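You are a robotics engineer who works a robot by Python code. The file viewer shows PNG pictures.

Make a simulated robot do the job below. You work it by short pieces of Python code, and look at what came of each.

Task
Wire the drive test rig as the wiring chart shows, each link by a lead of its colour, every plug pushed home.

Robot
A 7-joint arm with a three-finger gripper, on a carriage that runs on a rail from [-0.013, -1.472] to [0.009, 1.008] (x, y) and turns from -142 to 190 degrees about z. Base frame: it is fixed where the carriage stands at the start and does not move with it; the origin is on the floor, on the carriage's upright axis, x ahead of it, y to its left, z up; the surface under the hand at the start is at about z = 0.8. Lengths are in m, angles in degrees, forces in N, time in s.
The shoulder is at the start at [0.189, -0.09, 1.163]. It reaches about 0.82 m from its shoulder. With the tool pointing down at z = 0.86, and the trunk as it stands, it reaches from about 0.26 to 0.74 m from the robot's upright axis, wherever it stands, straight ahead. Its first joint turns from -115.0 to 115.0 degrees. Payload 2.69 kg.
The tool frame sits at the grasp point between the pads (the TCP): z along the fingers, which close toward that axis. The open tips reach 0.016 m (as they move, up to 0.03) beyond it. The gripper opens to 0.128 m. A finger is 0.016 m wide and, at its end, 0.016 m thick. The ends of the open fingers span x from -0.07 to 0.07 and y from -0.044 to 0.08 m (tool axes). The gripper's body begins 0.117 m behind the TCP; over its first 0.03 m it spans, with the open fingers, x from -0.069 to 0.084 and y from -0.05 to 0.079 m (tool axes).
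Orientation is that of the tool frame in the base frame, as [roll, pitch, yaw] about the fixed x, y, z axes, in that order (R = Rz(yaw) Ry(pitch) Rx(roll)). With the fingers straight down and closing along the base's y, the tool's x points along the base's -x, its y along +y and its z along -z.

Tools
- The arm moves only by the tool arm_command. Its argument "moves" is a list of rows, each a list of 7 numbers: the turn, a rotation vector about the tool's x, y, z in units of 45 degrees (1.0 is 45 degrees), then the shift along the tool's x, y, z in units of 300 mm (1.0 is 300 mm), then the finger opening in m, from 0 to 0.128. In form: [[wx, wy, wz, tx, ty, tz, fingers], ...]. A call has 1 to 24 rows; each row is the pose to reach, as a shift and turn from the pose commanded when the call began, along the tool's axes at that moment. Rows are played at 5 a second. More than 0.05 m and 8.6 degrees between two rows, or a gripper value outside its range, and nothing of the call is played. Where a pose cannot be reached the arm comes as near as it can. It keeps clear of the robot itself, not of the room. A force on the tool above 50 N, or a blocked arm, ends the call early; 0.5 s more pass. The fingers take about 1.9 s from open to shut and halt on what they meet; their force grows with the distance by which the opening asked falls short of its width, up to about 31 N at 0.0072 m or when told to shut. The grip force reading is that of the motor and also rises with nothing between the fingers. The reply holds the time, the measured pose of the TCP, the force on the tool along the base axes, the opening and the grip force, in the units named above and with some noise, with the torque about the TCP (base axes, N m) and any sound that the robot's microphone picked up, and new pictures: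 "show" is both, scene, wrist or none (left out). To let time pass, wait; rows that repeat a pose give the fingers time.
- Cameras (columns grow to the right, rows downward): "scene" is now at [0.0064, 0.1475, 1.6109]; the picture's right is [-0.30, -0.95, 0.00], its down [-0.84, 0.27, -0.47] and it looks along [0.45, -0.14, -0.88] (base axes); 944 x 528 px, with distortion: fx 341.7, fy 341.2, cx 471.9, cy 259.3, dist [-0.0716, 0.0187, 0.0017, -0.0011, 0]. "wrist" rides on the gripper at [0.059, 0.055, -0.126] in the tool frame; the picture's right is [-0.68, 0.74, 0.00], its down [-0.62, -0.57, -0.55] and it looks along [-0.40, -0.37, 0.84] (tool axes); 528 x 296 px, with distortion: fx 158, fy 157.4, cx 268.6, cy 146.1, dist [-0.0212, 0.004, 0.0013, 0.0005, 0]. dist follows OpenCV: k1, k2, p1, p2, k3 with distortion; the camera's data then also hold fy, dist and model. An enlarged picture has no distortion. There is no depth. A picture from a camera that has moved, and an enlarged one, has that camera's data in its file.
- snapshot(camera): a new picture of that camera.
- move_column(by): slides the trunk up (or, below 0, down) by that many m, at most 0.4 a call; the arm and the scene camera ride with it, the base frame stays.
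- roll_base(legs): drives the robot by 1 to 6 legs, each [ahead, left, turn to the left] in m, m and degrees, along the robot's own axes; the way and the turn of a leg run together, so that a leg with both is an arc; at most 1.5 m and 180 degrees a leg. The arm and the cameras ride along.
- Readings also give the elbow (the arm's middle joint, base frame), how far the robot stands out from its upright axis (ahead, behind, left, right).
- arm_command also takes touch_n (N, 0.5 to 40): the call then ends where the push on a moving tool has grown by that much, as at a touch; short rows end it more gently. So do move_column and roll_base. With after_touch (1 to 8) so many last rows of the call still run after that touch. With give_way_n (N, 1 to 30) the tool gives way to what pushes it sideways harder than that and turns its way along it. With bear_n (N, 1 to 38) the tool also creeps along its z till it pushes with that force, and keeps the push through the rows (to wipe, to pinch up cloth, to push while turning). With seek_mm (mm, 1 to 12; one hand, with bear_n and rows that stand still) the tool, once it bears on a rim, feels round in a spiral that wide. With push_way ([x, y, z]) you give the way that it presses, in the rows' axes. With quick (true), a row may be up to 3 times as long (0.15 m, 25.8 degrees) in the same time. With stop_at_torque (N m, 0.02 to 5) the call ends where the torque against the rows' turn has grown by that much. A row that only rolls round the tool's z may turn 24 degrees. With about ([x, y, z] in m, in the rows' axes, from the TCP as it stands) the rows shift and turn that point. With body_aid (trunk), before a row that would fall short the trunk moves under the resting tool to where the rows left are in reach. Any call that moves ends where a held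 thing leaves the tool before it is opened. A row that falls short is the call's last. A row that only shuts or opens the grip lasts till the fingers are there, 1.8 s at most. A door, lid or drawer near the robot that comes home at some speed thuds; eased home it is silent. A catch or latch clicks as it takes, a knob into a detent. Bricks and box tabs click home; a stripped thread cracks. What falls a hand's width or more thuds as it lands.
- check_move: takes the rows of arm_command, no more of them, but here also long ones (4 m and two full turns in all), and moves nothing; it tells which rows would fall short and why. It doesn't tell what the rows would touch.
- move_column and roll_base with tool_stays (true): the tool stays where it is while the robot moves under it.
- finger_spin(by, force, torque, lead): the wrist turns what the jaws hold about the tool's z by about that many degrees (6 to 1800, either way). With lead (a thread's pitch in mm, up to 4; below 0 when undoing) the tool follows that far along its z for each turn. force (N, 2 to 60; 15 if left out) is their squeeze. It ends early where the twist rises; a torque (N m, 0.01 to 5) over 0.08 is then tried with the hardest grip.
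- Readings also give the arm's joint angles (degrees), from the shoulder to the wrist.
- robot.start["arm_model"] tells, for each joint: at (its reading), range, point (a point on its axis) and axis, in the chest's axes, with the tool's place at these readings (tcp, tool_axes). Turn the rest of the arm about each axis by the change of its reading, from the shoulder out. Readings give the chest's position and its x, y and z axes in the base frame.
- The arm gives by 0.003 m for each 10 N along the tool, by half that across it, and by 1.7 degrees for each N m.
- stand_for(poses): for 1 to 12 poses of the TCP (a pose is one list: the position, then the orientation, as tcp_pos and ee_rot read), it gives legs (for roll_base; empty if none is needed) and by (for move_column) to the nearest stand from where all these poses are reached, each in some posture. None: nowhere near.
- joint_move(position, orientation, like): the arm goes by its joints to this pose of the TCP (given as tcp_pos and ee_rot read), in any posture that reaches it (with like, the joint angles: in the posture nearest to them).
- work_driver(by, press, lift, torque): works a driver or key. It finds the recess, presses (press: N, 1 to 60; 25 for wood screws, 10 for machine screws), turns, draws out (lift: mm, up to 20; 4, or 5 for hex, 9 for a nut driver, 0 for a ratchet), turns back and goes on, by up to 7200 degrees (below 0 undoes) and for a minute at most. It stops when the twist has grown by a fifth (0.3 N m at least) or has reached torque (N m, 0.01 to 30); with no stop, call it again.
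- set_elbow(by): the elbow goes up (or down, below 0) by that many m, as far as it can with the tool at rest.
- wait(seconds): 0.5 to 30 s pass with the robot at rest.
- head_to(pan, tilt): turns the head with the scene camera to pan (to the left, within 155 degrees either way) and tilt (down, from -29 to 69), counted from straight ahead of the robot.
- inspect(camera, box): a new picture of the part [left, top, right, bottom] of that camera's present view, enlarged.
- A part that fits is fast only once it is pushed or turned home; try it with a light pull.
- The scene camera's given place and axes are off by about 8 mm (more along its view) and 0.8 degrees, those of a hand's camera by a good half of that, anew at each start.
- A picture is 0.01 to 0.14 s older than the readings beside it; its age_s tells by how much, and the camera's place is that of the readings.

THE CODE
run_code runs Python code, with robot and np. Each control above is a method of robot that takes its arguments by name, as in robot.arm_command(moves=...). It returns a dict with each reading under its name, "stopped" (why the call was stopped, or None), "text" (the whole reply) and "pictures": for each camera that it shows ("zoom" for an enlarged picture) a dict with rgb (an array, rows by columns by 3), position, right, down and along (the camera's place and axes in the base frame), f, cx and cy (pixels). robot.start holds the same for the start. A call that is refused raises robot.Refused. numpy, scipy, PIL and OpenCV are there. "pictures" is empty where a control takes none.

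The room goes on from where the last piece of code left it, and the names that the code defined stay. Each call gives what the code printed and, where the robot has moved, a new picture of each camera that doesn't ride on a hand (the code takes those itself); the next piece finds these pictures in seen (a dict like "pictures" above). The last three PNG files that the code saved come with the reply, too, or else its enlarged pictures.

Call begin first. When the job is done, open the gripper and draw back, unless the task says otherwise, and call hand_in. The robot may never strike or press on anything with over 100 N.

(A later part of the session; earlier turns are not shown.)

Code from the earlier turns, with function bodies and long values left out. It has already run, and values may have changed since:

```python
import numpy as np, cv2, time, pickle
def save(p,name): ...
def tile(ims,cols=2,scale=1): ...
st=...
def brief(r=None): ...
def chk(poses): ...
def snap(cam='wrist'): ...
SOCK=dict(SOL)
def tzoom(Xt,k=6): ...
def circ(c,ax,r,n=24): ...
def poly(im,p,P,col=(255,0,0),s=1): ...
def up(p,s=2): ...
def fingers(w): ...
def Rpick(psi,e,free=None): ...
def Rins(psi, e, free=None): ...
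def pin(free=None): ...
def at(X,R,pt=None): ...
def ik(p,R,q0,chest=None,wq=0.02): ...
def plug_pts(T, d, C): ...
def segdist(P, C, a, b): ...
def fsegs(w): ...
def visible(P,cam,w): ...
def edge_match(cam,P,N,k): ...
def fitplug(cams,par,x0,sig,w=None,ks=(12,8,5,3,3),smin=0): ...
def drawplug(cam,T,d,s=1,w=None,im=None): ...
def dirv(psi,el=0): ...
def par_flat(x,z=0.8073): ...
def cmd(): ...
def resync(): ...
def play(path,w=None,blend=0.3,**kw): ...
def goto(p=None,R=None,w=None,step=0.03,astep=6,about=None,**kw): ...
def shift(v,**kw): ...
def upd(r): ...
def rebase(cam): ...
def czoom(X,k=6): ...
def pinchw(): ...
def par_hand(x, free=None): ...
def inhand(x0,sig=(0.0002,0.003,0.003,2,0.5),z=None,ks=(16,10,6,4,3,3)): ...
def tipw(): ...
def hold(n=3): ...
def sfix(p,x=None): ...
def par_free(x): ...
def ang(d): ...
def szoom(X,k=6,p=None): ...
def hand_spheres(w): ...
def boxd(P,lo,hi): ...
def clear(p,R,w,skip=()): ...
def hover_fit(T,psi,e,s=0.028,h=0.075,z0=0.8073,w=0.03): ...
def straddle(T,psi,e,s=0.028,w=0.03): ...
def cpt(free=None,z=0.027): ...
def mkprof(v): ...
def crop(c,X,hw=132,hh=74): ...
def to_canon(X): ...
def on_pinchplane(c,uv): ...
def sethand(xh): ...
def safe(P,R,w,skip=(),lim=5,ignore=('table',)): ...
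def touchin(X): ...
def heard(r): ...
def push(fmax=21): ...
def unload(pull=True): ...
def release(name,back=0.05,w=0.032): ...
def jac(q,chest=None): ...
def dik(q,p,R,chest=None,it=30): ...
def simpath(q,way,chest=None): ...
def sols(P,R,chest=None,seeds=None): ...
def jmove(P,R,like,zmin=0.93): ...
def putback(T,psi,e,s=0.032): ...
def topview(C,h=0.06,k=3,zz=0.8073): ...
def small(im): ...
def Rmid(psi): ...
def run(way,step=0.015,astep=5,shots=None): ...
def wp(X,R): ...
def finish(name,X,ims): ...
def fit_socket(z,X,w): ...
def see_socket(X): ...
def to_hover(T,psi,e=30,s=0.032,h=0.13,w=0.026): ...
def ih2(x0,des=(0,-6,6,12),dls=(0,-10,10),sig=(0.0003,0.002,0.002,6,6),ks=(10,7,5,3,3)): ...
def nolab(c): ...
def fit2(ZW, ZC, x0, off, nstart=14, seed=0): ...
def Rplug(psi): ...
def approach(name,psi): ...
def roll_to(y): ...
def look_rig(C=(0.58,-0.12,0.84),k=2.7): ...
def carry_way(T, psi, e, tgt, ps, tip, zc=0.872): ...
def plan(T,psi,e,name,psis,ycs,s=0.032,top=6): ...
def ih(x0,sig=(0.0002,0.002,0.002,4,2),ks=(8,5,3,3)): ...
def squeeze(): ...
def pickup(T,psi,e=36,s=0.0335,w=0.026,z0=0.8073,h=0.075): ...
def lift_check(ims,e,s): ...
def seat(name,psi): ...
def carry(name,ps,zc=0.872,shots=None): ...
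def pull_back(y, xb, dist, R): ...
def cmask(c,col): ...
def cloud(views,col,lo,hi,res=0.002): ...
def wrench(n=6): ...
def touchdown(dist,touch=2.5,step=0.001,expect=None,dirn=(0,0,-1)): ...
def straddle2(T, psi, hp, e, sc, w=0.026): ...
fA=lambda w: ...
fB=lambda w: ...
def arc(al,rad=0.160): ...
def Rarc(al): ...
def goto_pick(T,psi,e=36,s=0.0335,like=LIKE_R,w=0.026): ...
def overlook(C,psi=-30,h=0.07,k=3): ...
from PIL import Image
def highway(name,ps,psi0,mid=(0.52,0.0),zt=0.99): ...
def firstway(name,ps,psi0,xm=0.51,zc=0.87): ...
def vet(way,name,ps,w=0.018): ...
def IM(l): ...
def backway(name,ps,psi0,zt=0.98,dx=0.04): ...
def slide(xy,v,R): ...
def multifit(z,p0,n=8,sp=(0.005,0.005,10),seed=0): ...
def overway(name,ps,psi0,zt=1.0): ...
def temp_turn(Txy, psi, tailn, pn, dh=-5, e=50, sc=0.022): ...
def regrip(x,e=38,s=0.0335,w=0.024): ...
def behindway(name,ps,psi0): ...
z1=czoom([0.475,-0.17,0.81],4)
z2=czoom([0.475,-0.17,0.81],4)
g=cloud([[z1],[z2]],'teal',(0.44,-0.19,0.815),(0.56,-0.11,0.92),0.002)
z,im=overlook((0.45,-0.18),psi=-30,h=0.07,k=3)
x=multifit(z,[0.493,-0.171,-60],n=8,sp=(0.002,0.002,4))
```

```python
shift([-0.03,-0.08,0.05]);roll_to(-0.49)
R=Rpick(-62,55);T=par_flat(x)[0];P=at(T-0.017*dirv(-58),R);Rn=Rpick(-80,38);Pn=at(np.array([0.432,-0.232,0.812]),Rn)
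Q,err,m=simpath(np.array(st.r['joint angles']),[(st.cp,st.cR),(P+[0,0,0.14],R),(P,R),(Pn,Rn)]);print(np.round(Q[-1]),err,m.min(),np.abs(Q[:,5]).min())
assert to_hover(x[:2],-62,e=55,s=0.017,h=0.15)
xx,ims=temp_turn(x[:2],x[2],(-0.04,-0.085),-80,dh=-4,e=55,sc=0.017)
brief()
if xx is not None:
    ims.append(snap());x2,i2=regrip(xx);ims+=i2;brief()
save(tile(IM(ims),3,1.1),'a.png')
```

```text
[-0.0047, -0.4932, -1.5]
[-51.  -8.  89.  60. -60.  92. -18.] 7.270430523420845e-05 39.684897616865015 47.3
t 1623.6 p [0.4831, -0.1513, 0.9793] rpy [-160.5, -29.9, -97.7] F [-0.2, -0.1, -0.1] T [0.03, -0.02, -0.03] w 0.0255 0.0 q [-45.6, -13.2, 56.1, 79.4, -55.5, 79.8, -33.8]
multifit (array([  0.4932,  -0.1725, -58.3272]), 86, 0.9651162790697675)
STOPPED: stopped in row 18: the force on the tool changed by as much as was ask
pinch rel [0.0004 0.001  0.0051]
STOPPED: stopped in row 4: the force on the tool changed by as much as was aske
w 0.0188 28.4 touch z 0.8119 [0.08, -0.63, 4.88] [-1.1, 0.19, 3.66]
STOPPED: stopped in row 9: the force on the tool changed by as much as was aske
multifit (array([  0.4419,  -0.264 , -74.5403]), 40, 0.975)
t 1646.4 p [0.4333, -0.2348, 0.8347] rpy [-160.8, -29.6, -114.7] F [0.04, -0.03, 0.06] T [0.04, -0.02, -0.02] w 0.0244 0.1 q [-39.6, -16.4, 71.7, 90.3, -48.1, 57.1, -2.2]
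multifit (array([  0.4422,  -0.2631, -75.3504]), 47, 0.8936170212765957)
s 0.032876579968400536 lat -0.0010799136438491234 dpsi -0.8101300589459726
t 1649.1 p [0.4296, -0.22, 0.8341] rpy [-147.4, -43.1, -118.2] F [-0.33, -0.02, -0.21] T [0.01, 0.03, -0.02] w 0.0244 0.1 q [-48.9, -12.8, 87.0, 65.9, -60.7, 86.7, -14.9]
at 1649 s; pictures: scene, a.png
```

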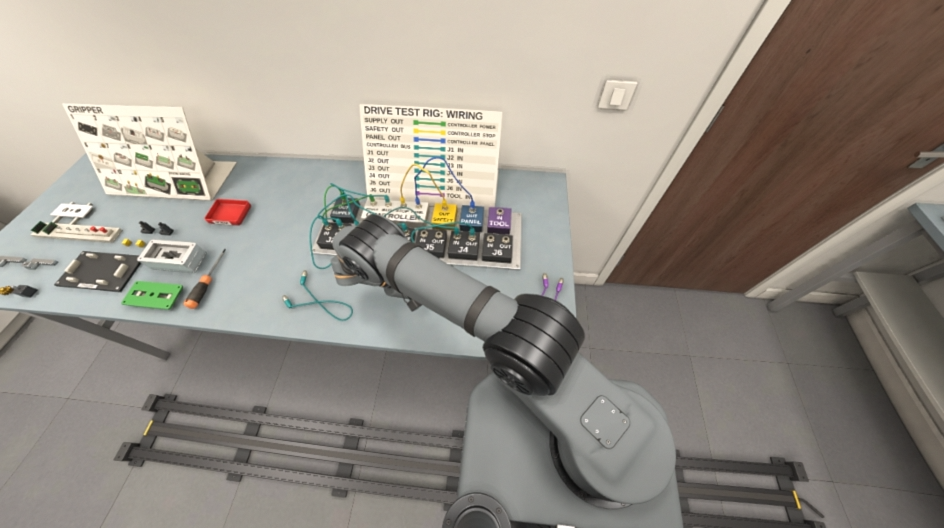

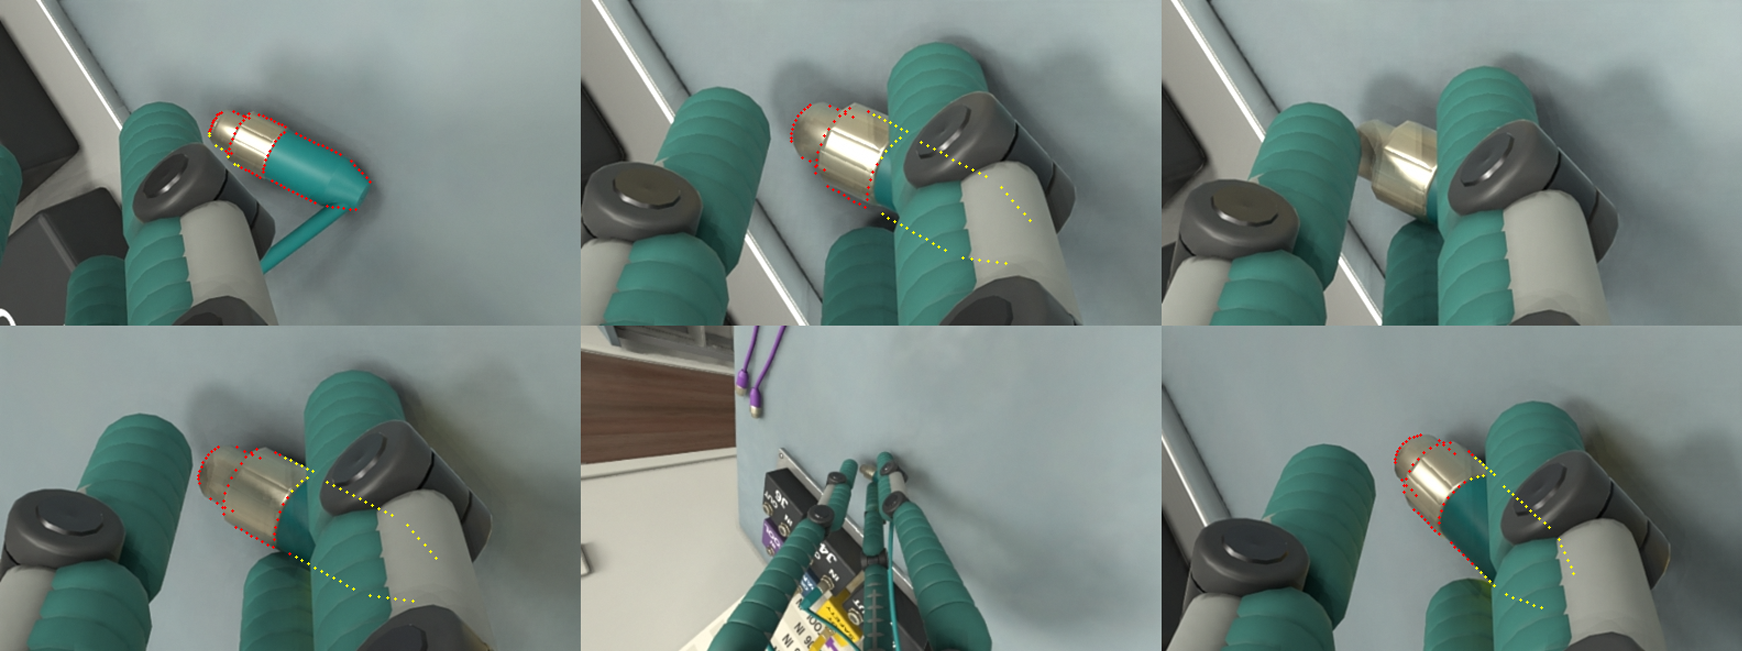

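```python
T2,d2=par_flat(x2);shift(-0.0008*d2,blend=0)
xh,ims=lift_check([],38,0.0335);brief()
save(tile(IM(ims+[snap()]),2,1.5),'a.png')
if xh is not None:
    for ps in (-150,-165,-180,-195): print(vet(behindway('J5I',ps,-75),'J5I',ps))
```

```text
STOPPED: stopped in row 7: the force on the tool changed by as much as was aske
w 0.018 30.5 touch z 0.8104 [1.04, -1.25, 5.66] [0.25, -0.15, 1.77]
inhand [-0.     -0.0041  0.0343 38.9204  0.7384] 49 0.86 tip [0.0004 0.0098 0.0513] contact s 0.0292 margin 0.0076 | 2nd [39.1726  0.7809] 0.86
t 1655.7 p [0.4296, -0.2181, 0.855] rpy [-147.3, -43.0, -118.3] F [0.05, 0.33, 0.14] T [-0.01, 0.0, -0.02] w 0.018 30.5 q [-48.4, -13.7, 82.9, 69.8, -60.5, 87.0, -14.9]
-150 [-23. -23.  60. 118.  26. -43.  41.] 0.0002 21 3 [{}, {}, {}, {}, {}, {}, {}] {'front': (3, 0)} every row is in reach
True
-165 [-112.   88.   72.   75. -139.    8.  172.] 0.6325 0 6 [{}, {}, {}, {}, {}, {}, {}] {'front': (3, 0)} every row is in reach
True
-180 [-112.   81.   74.   69.  -88.   21.  132.] 0.002 0 19 [{}, {}, {}, {}, {}, {}, {}] {'front': (3, 0), 'J3O': (17, 0)} every row is in reach
True
-195 [-93.  54.  72.  75. -87.  35. 143.] 0.0001 17 21 [{}, {}, {}, {}, {}, {}, {}] {'front': (3, 0), 'J3O': (9, 0)} every row is in reach
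True
at 1656 s; pictures: scene, a.png
```

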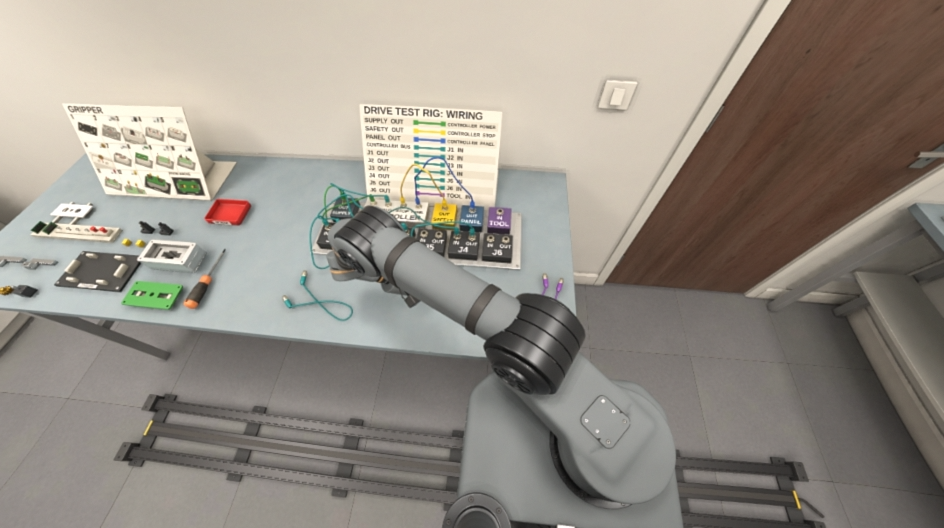

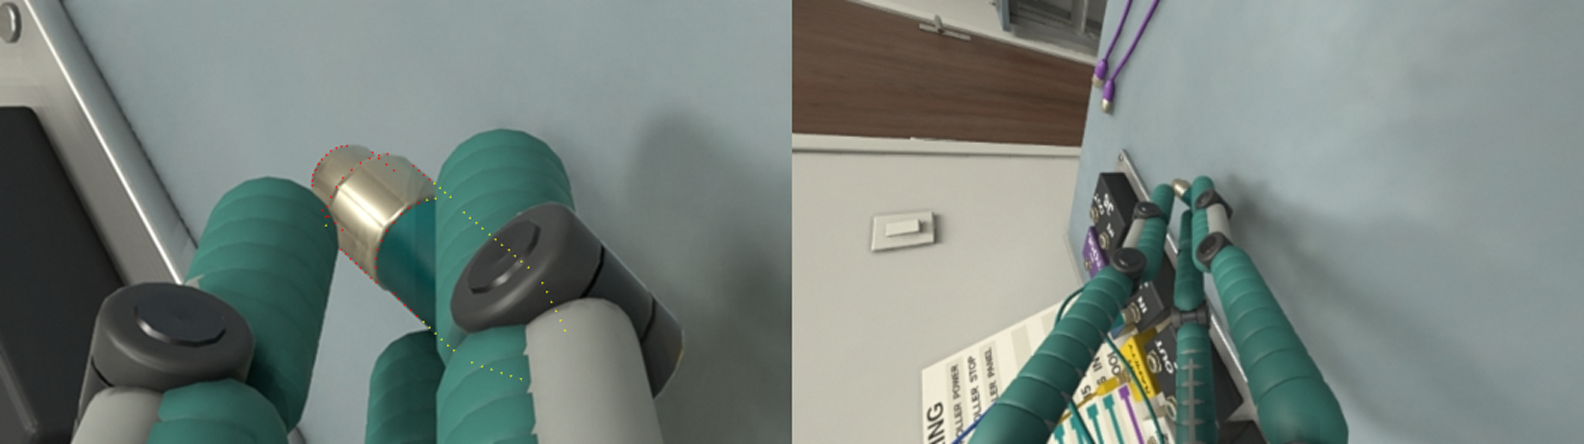

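```python
ps=-175
way=behindway('J5I',ps,-75);shots=[]
ok=run(way[:2],shots=shots);assert ok
y0=st.r['robot x, y, heading'][1]
r=upd(robot.roll_base(legs=[[0,float(-0.63-y0),0]],tool_stays=True));resync();print(r['robot x, y, heading']);brief()
if vet(way[2:],'J5I',ps):
    ok=run(way[2:],shots=shots);brief();print(ok)
shots.append(czoom(SOCK['J5I']+[0,0,0.01],4))
save(tile(IM(shots),3,1.15),'a.png')
```

```text
[-0.0098, -0.6251, -1.3]
t 1664.4 p [0.4707, -0.2501, 1.0434] rpy [172.5, 13.0, -140.7] F [-0.8, -0.1, 0.1] T [-0.04, -0.02, 0.0] w 0.018 30.9 q [-27.2, -18.4, 26.9, 109.7, 3.6, 35.3, -15.3]
-175 [-82.  33.  75.  65. -80.  30. 128.] 0.0002 30 30 [{}, {}, {}, {}, {}] {'front': (3, 0), 'J3O': (19, 0)} every row is in reach
t 1675.8 p [0.5693, -0.1174, 0.9209] rpy [157.4, 32.6, 148.0] F [-0.29, 0.19, -0.01] T [-0.02, -0.01, -0.01] w 0.018 31.2 q [-80.8, 31.8, 68.6, 70.1, -76.8, 31.0, 124.7]
True
at 1676 s; pictures: scene, a.png
```

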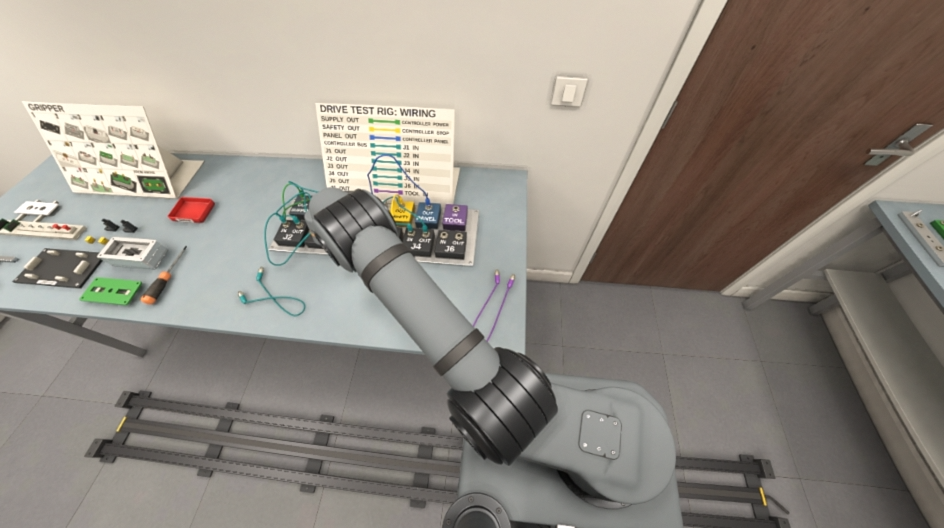

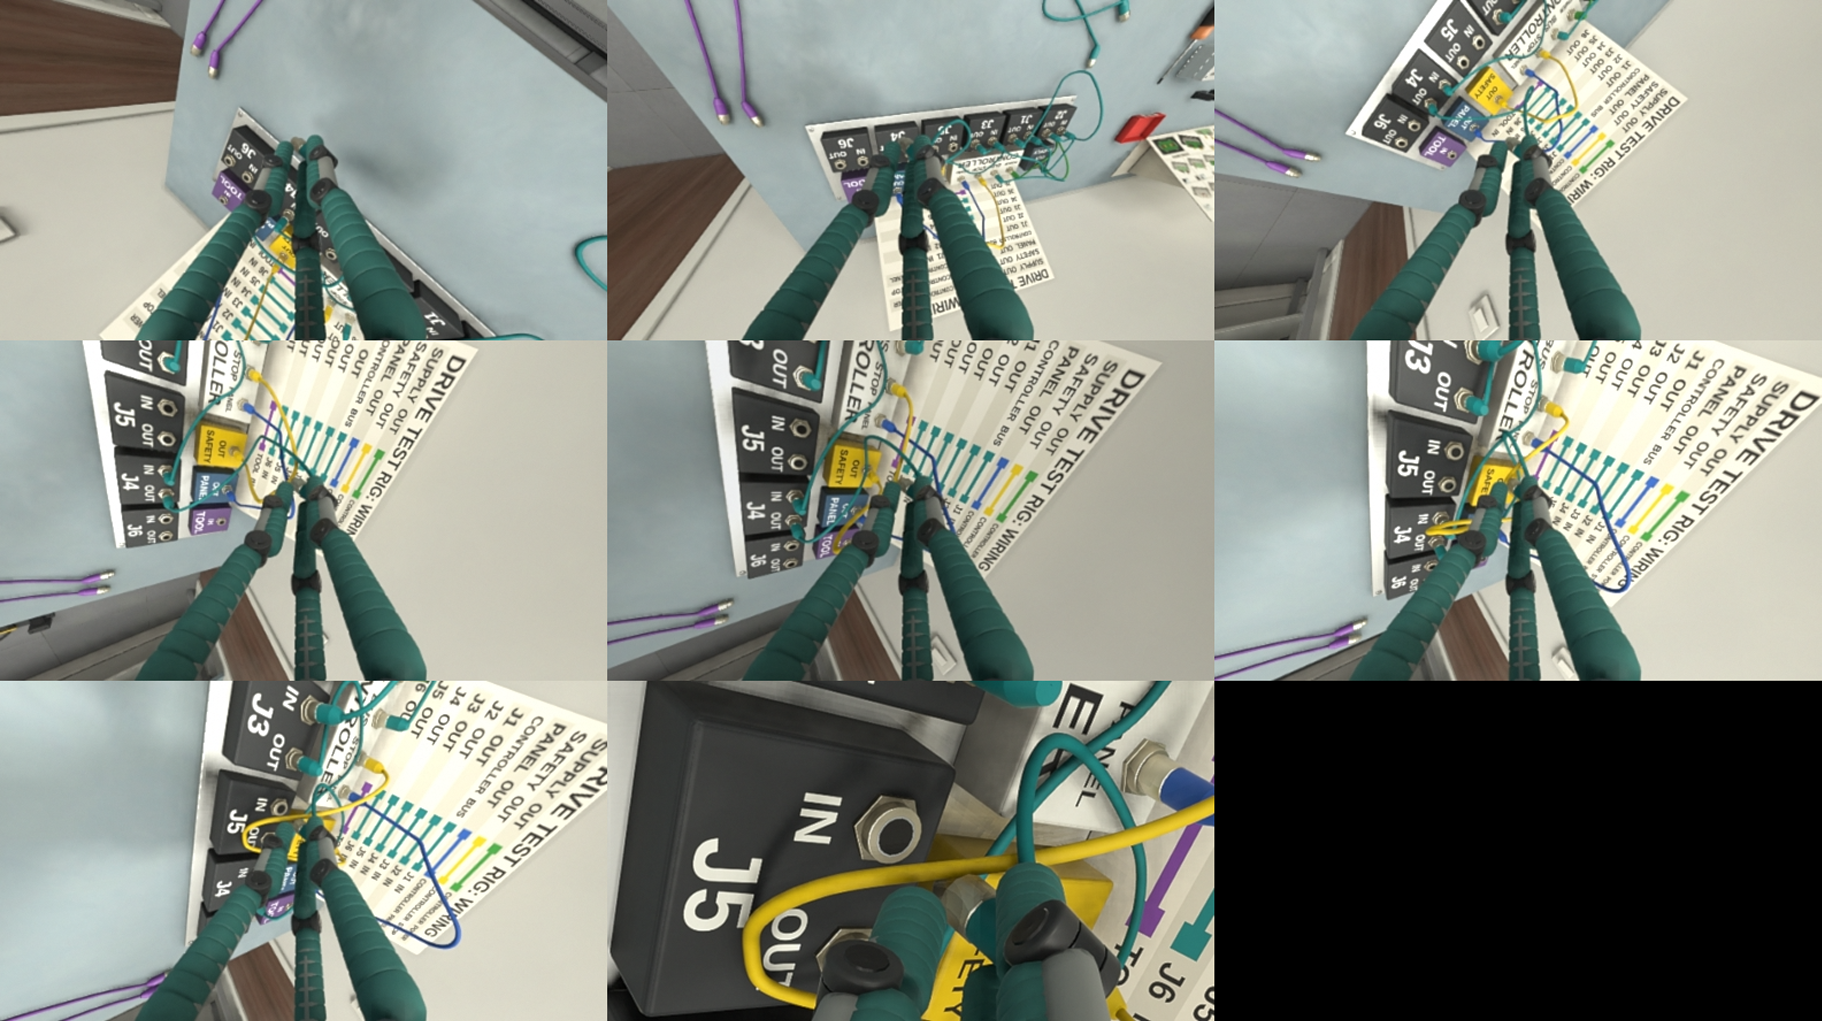

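```python
S=SOCK['J5I'];shots=[]
w2=[wp([0.61,S[1],0.93],Rplug(ps)),wp([0.62,S[1],1.00],Rplug(ps)),wp([0.60,S[1]-0.02,1.08],Rplug(ps)),wp([0.55,S[1]-0.05,1.12],Rplug(ps))]
for w_ in w2:
    if not run([w_],shots=shots): break
    print(st.r['force'])
upd(robot.wait(seconds=1.5));shots.append(czoom([0.65,-0.14,0.92],2))
zz=look_rig((0.62,-0.14,0.9),3.8);Image.fromarray(zz['rgb']).save('b.png')
save(tile(IM(shots),3,1.15),'a.png');brief()
```

```text
[-0.1, 1.1, -0.3]
[-0.2, 0.2, 0.2]
[0.2, -0.4, -0.1]
[-0.6, 0.3, -1.1]
t 1686.2 p [0.5251, -0.1679, 1.166] rpy [157.4, 32.6, 148.1] F [-0.1, 0.8, 0.3] T [0.0, 0.01, -0.02] w 0.018 30.9 q [-73.5, 22.1, 26.7, 90.5, -54.5, 47.6, 89.9]
at 1686 s; pictures: scene, b.png, a.png
```

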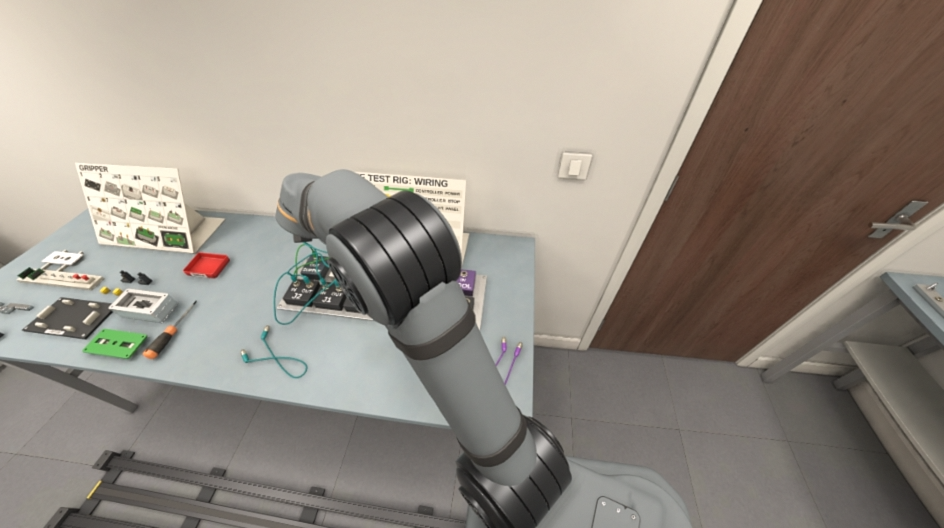

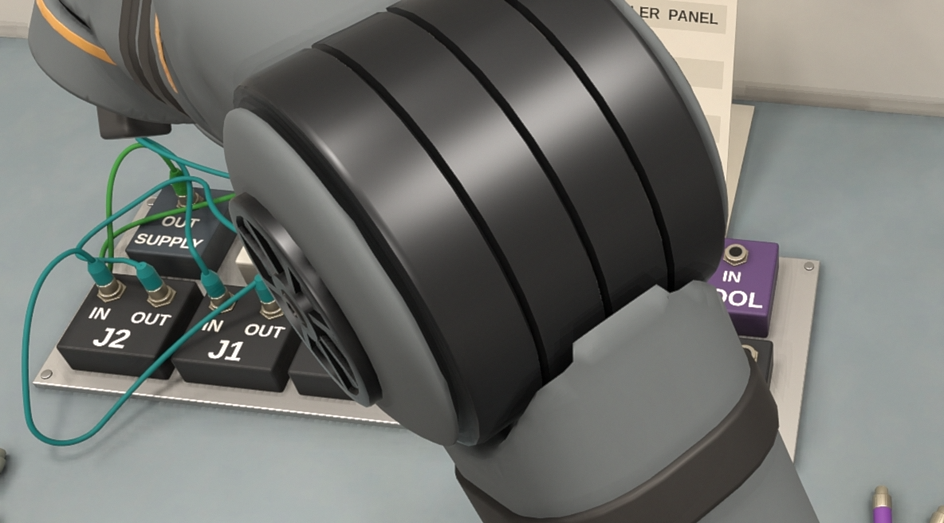

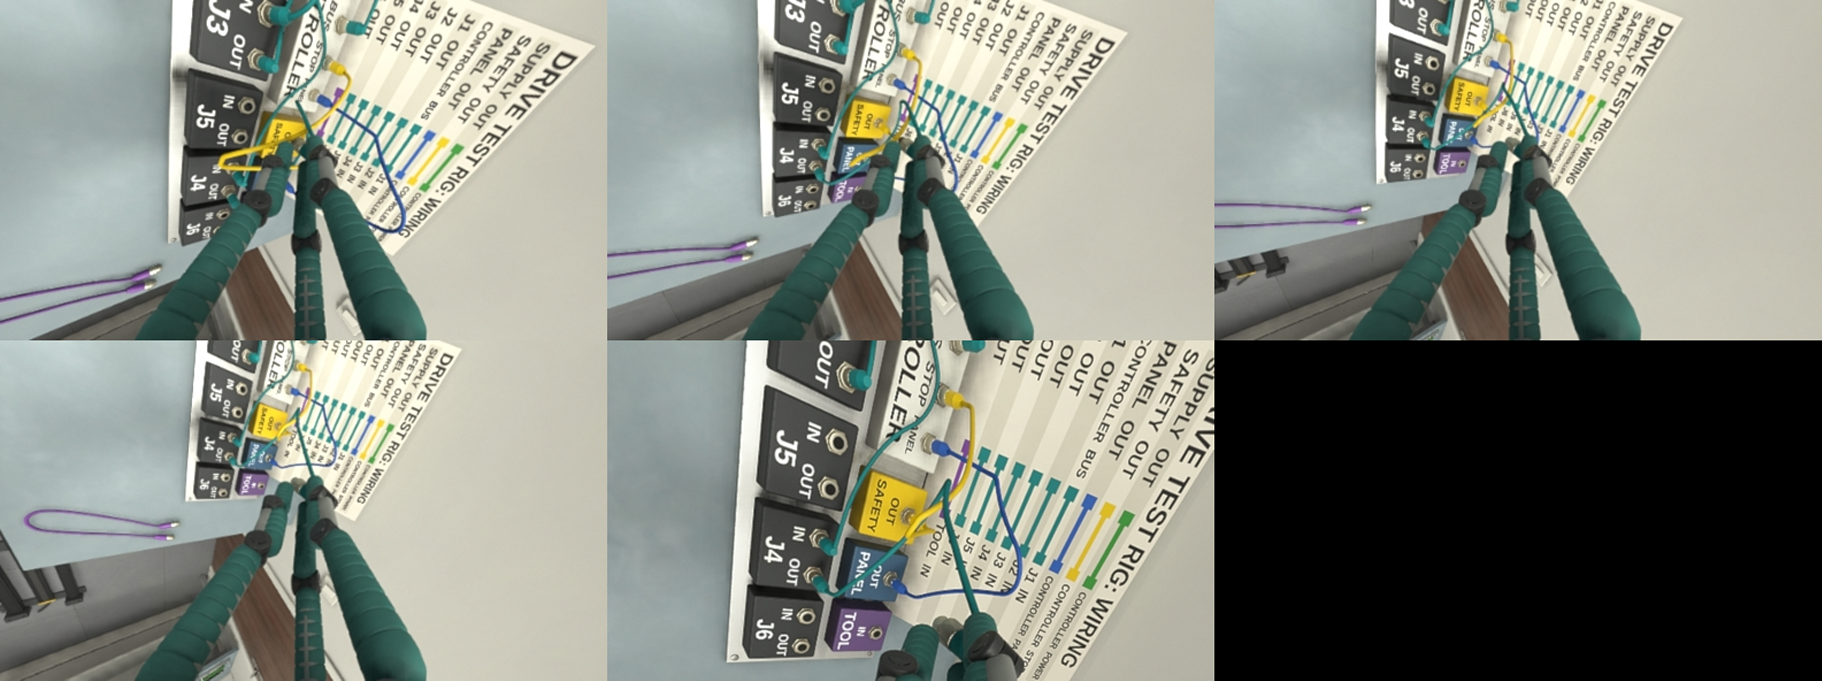

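```python
shots=[];vs=[]
w2=[wp([0.56,-0.20,1.17],Rplug(ps)),wp([0.58,-0.24,1.19],Rplug(ps)),wp([0.53,-0.24,1.18],Rplug(ps))]
print(chk(w2)['text'][:300])
for w_ in w2:
    r=goto(*w_,about=st.tip,step=0.01,touch_n=4)
    hold(4);print(st.r['mean force'],tipw());vs.append(czoom([0.64,-0.16,0.95],2.2))
    if r['stopped']: break
save(tile(IM(vs),2,1.5),'a.png');brief()
```

```text
every row is in reach
[0.11, 0.32, -0.63] [ 0.5597 -0.2001  1.1701]
[0.24, 0.0, -0.11] [ 0.58   -0.2402  1.1899]
[-0.15, -0.16, -0.38] [ 0.53   -0.2403  1.18  ]
t 1696.7 p [0.5056, -0.243, 1.2262] rpy [157.0, 32.2, 147.8] F [-0.15, -0.16, -0.38] T [0.0, 0.03, -0.01] w 0.018 31.4 q [-70.0, 23.5, 9.3, 101.8, -48.6, 49.5, 78.6]
at 1697 s; pictures: scene, a.png
```

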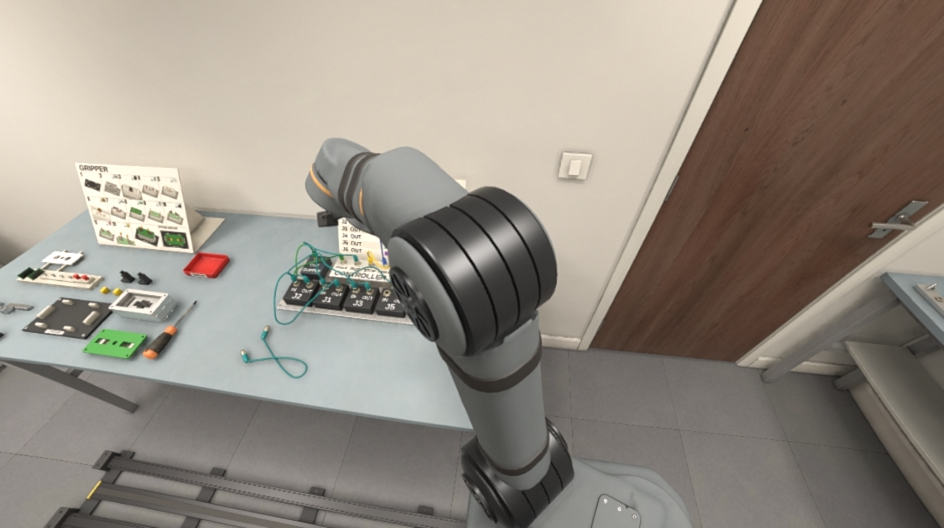

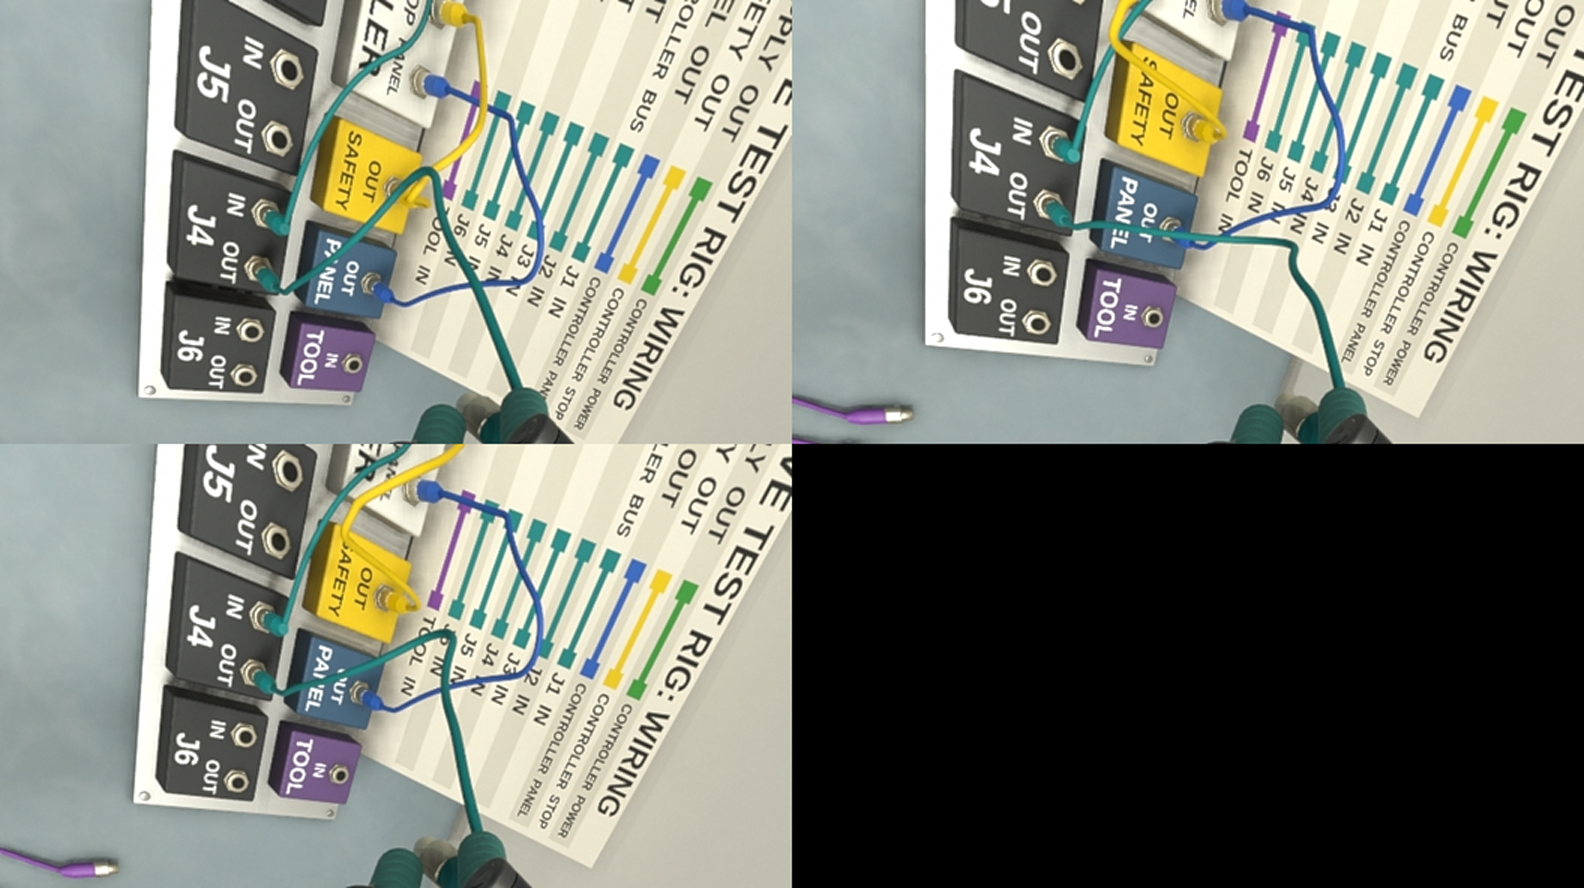

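```python
va=czoom([0.64,-0.12,0.95],2)
r=goto(*wp([0.50,-0.14,1.13],Rplug(ps)),about=st.tip,step=0.012,touch_n=4);hold(4)
vb=czoom([0.64,-0.12,0.95],2)
g=cloud([[va],[vb],[vs[1],vs[2]]],'yellow',(0.52,-0.2,0.89),(0.78,0.0,1.10),0.003)
for xx_ in np.arange(0.52,0.76,0.02):
    s_=g[np.abs(g[:,0]-xx_)<0.005]
    if len(s_): print(round(xx_,3),len(s_),np.round(s_.min(0),3),np.round(s_.max(0),3))
save(tile(IM([va,vb]),2,1.5),'a.png');brief()
```

```text
0.54 3 [ 0.544 -0.137  1.043] [ 0.544 -0.134  1.052]
0.56 151 [ 0.556 -0.155  0.98 ] [ 0.562 -0.122  1.052]
0.58 528 [ 0.577 -0.17   0.929] [ 0.583 -0.11   1.013]
0.6 1084 [ 0.598 -0.179  0.89 ] [ 0.604 -0.095  1.004]
0.62 1007 [ 0.616 -0.182  0.89 ] [ 0.622 -0.083  0.995]
0.64 683 [ 0.637 -0.182  0.89 ] [ 0.643 -0.074  0.974]
0.66 360 [ 0.658 -0.182  0.89 ] [ 0.664 -0.134  0.935]
0.68 83 [ 0.676 -0.167  0.89 ] [ 0.682 -0.134  0.917]
0.7 1 [ 0.697 -0.164  0.89 ] [ 0.697 -0.164  0.89 ]
t 1702.6 p [0.4767, -0.1432, 1.1761] rpy [157.0, 32.2, 147.8] F [0.03, 0.1, -0.52] T [0.01, 0.01, 0.03] w 0.018 30.7 q [-77.6, 19.8, 24.8, 90.9, -56.5, 53.0, 93.3]
at 1703 s; pictures: scene, a.png
```

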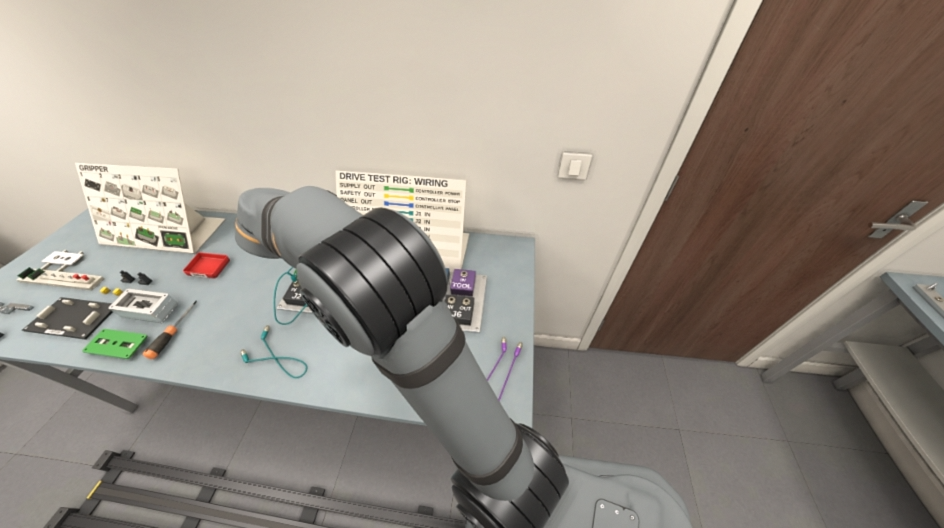

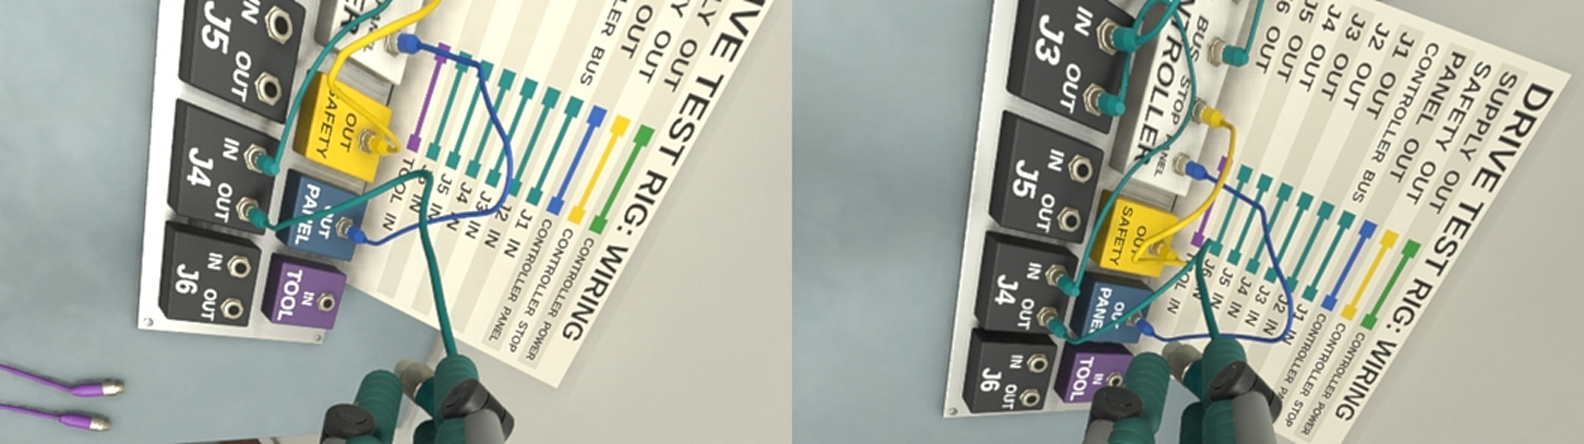

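```python
def tri(pairs):
    A=np.zeros((3,3));b=np.zeros(3)
    for c,(u,v) in pairs:
        d=np.array(c['along'])+np.array(c['right'])*(u-c['cx'])/c['f']+np.array(c['down'])*(v-c['cy'])/c['f'];d/=np.linalg.norm(d)
        M=np.eye(3)-np.outer(d,d);A+=M;b+=M@np.array(c['position'])
    return np.linalg.solve(A,b)
print('yellow tip',tri([(va,(221,52)),(vb,(232,171))]),'teal bend',tri([(va,(285,116)),(vb,(273,165))]))
shots=[]
w2=[wp([0.46,-0.12,1.05],Rplug(ps)),wp([0.46,-0.08,0.96],Rplug(ps)),wp([0.50,-0.08,0.90],Rplug(ps))]
print([safe(P,R,0.018) for P,R in w2],chk(w2)['text'][:300])
ok=run(w2,shots=shots);brief()
save(tile(IM(shots),2,1.5),'a.png')
```

```text
yellow tip [ 0.5729 -0.1421  0.9882] teal bend [ 0.8495 -0.1715  0.749 ]
[{}, {}, {}] every row is in reach
t 1709.1 p [0.4763, -0.0816, 0.9449] rpy [157.3, 32.4, 148.2] F [0.21, -0.25, -0.29] T [0.01, -0.03, 0.02] w 0.018 30.9 q [-83.1, 22.7, 60.4, 82.9, -81.6, 36.7, 136.9]
at 1709 s; pictures: scene, a.png
```

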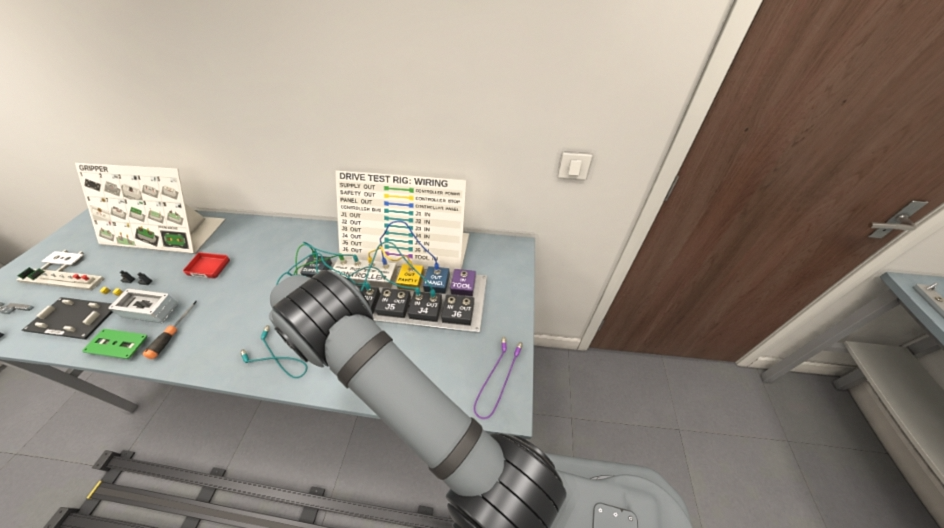

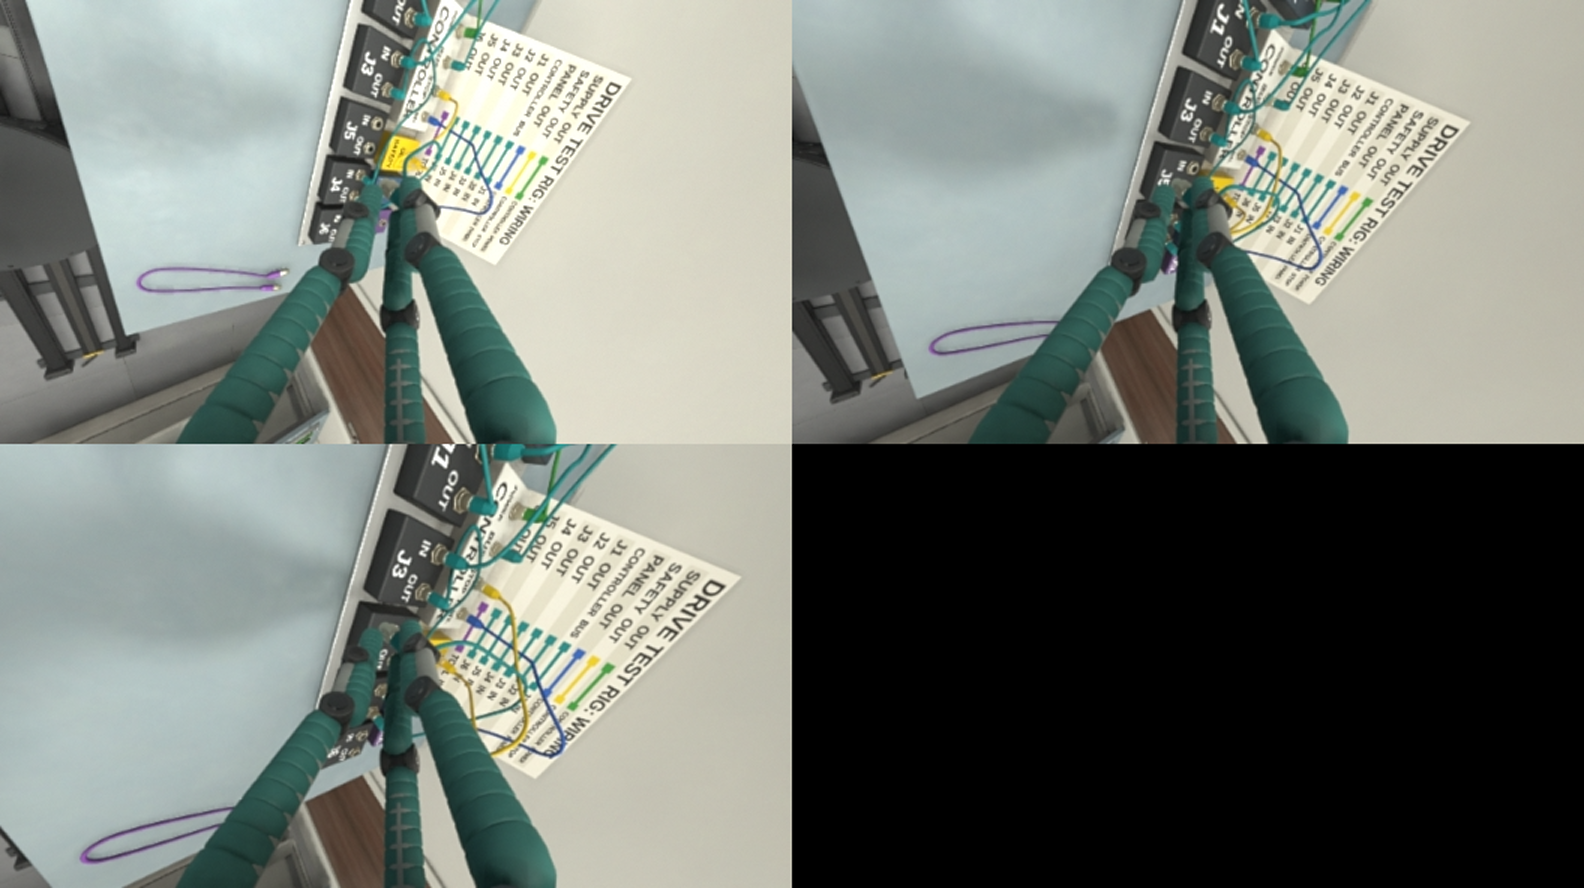

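```python
shots=[];ims=[]
w2=[wp([0.54,-0.114,0.882],Rplug(ps)),wp(S+[0,0,0.027],Rplug(ps))]
if vet(w2,'J5I',ps) and run(w2,shots=shots):
    ims=IM(shots);ok,i2=seat('J5I',ps);ims+=IM(i2);print(ok);brief()
ims.append(snap()['rgb']);save(tile(ims,2,1.3),'a.png')
```

```text
-175 [-74.  23.  73.  70. -85.  31. 136.] 0.0001 29 31 [{}, {}] {'front': (3, 0), 'J3O': (19, 0)} every row is in reach
inhand [-0.0001 -0.004   0.0337 40.2358 -0.2502] 48 0.94 tip [-0.0002  0.0102  0.0503] contact s 0.0290 margin 0.0066 | 2nd [40.5956 -0.0395] 0.94
hole [ 0.5941 -0.1143  0.848 ] rim (np.int64(72), array([ 0.594 , -0.1145,  0.848 ]), np.int64(80))
STOPPED: stopped in row 11: the force on the tool changed by as much as was ask
touch tip [ 0.5934 -0.1131  0.846 ] [-0.3, 0.3, 0.8]
SOUND heard: snap
push True -1.9/2.1 -2.0/4.4 -2.3/5.8 -3.2/7.1 -3.6/8.7 -3.6/8.7 -3.7/9.6 -4.0/11.2 -4.1/11.4 -8.5/8.7 -8.8/9.8 -8.7/14.1 [ 0.16 -1.34 14.12]
unload -8.9/10.2 -8.9/6.2 -8.8/3.0 -8.9/1.6 -8.9/0.7 -8.9/-0.9 -8.8/-2.6
True
t 1734.0 p [0.5362, -0.1194, 0.9238] rpy [157.0, 33.4, 147.7] F [-1.4, 0.2, -0.1] T [0.0, -0.02, 0.0] w 0.0315 0.0 q [-83.4, 31.8, 65.1, 79.4, -88.2, 31.6, 138.9]
at 1734 s; pictures: scene, a.png
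```

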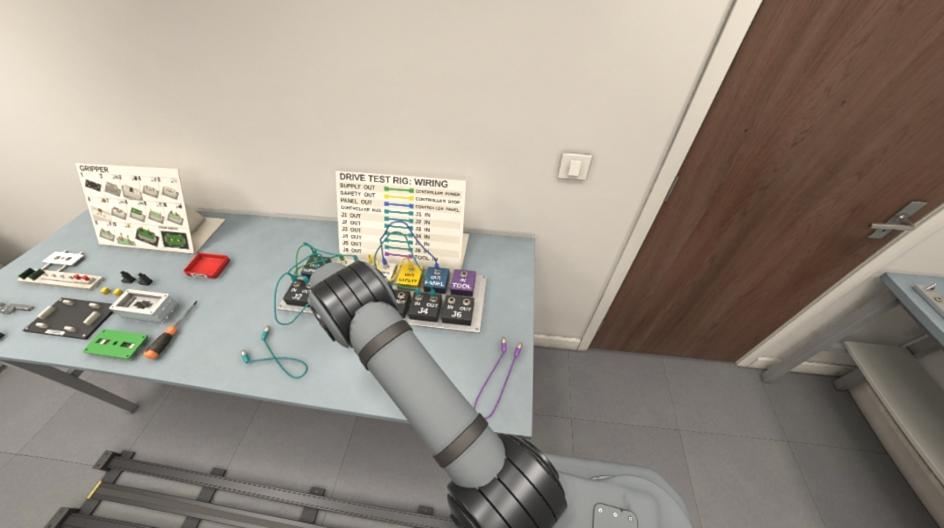

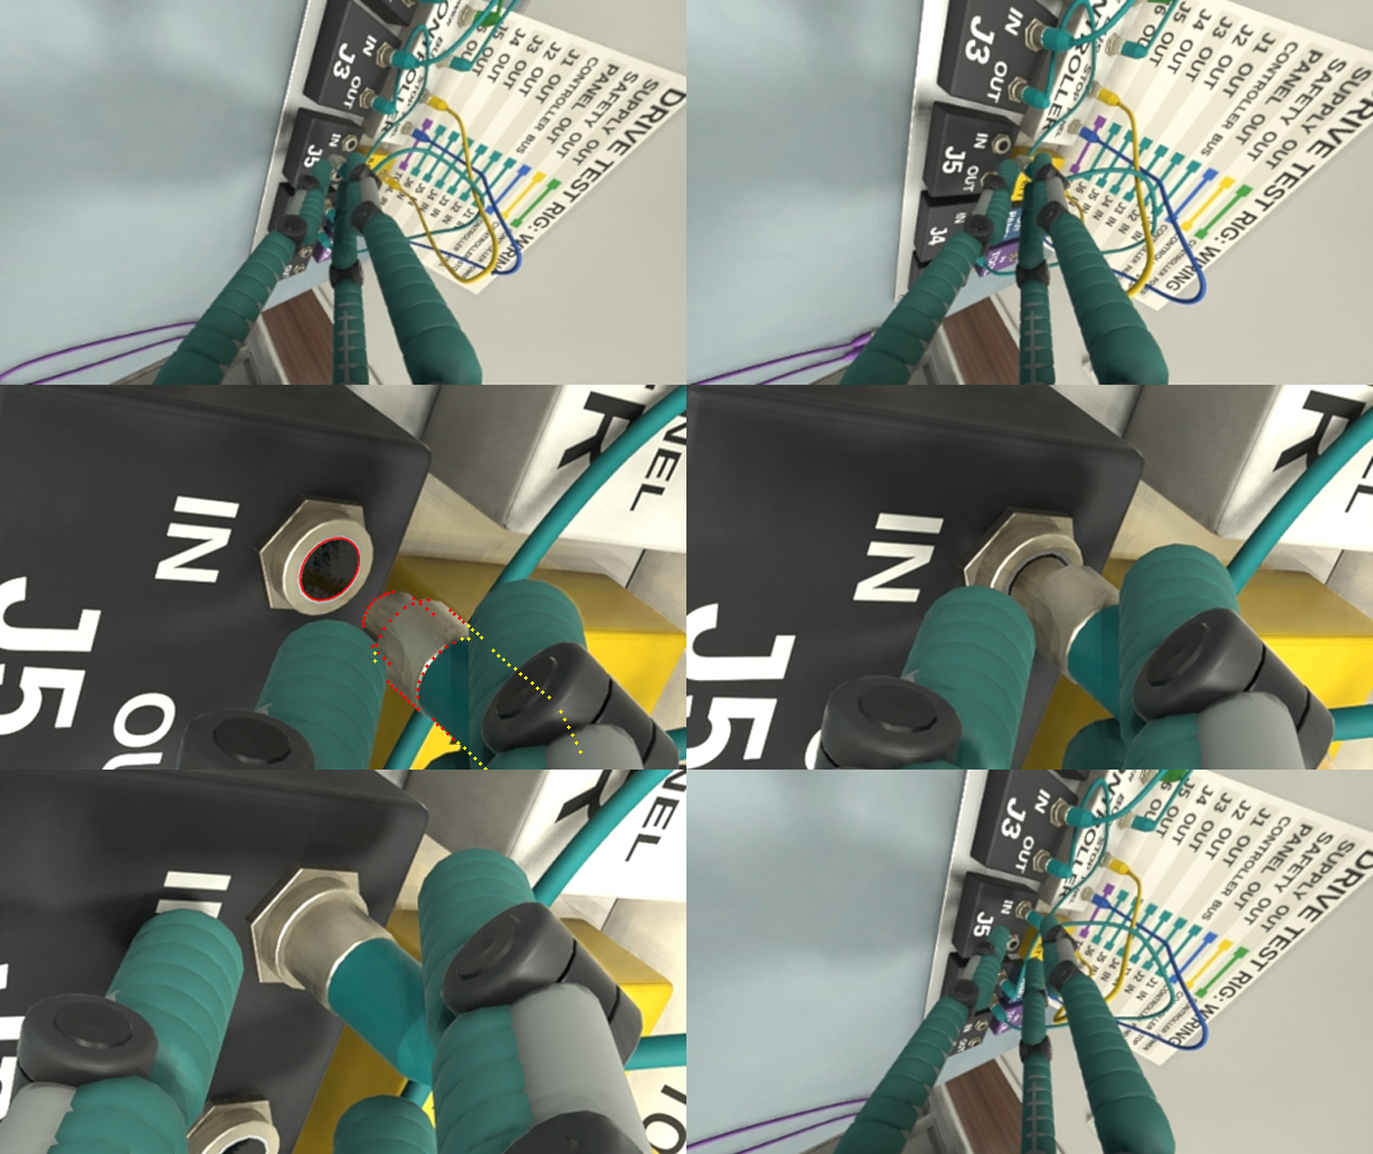

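```python
shift([-0.07,0,0.06],step=0.015);shift([-0.02,-0.10,0.07],step=0.025);brief()
P=np.array([0.42,-0.35,1.06]);R=Rins(-100,0);c=chk([(P,R)])['text'];print(c[:200])
goto(P,R,w=0.026,astep=7);brief()
roll_to(-0.22)
z,im=overlook((0.37,0.17),psi=-30,h=0.14,k=1.5);brief()
Image.fromarray(im).resize((im.shape[1]*2,im.shape[0]*2),Image.LANCZOS).save('a.png')
zz=look_rig((0.60,-0.2,0.88),4);Image.fromarray(zz['rgb']).save('b.png')
```

```text
t 1737.3 p [0.4447, -0.2177, 1.054] rpy [157.2, 33.7, 148.1] F [0.0, -0.3, 0.4] T [-0.01, -0.04, 0.03] w 0.0315 0.0 q [-98.4, 51.1, 30.9, 116.8, -97.6, 28.5, 146.7]
every row is in reach
t 1740.2 p [0.418, -0.3509, 1.0604] rpy [-179.9, -0.1, -129.9] F [-0.5, -0.1, 0.0] T [-0.01, -0.01, -0.01] w 0.0257 0.1 q [-24.5, -21.5, 17.7, 118.3, -13.7, 51.3, -18.8]
[-0.0035, -0.2253, -1.7]
t 1747.4 p [0.3781, 0.1958, 0.9591] rpy [180.0, 0.2, -60.1] F [0.0, -0.17, 0.0] T [-0.01, -0.02, 0.0] w 0.0257 0.1 q [-31.7, -32.0, 43.5, 99.5, -10.8, 42.8, -69.3]
at 1749 s; pictures: scene, a.png, b.png
```

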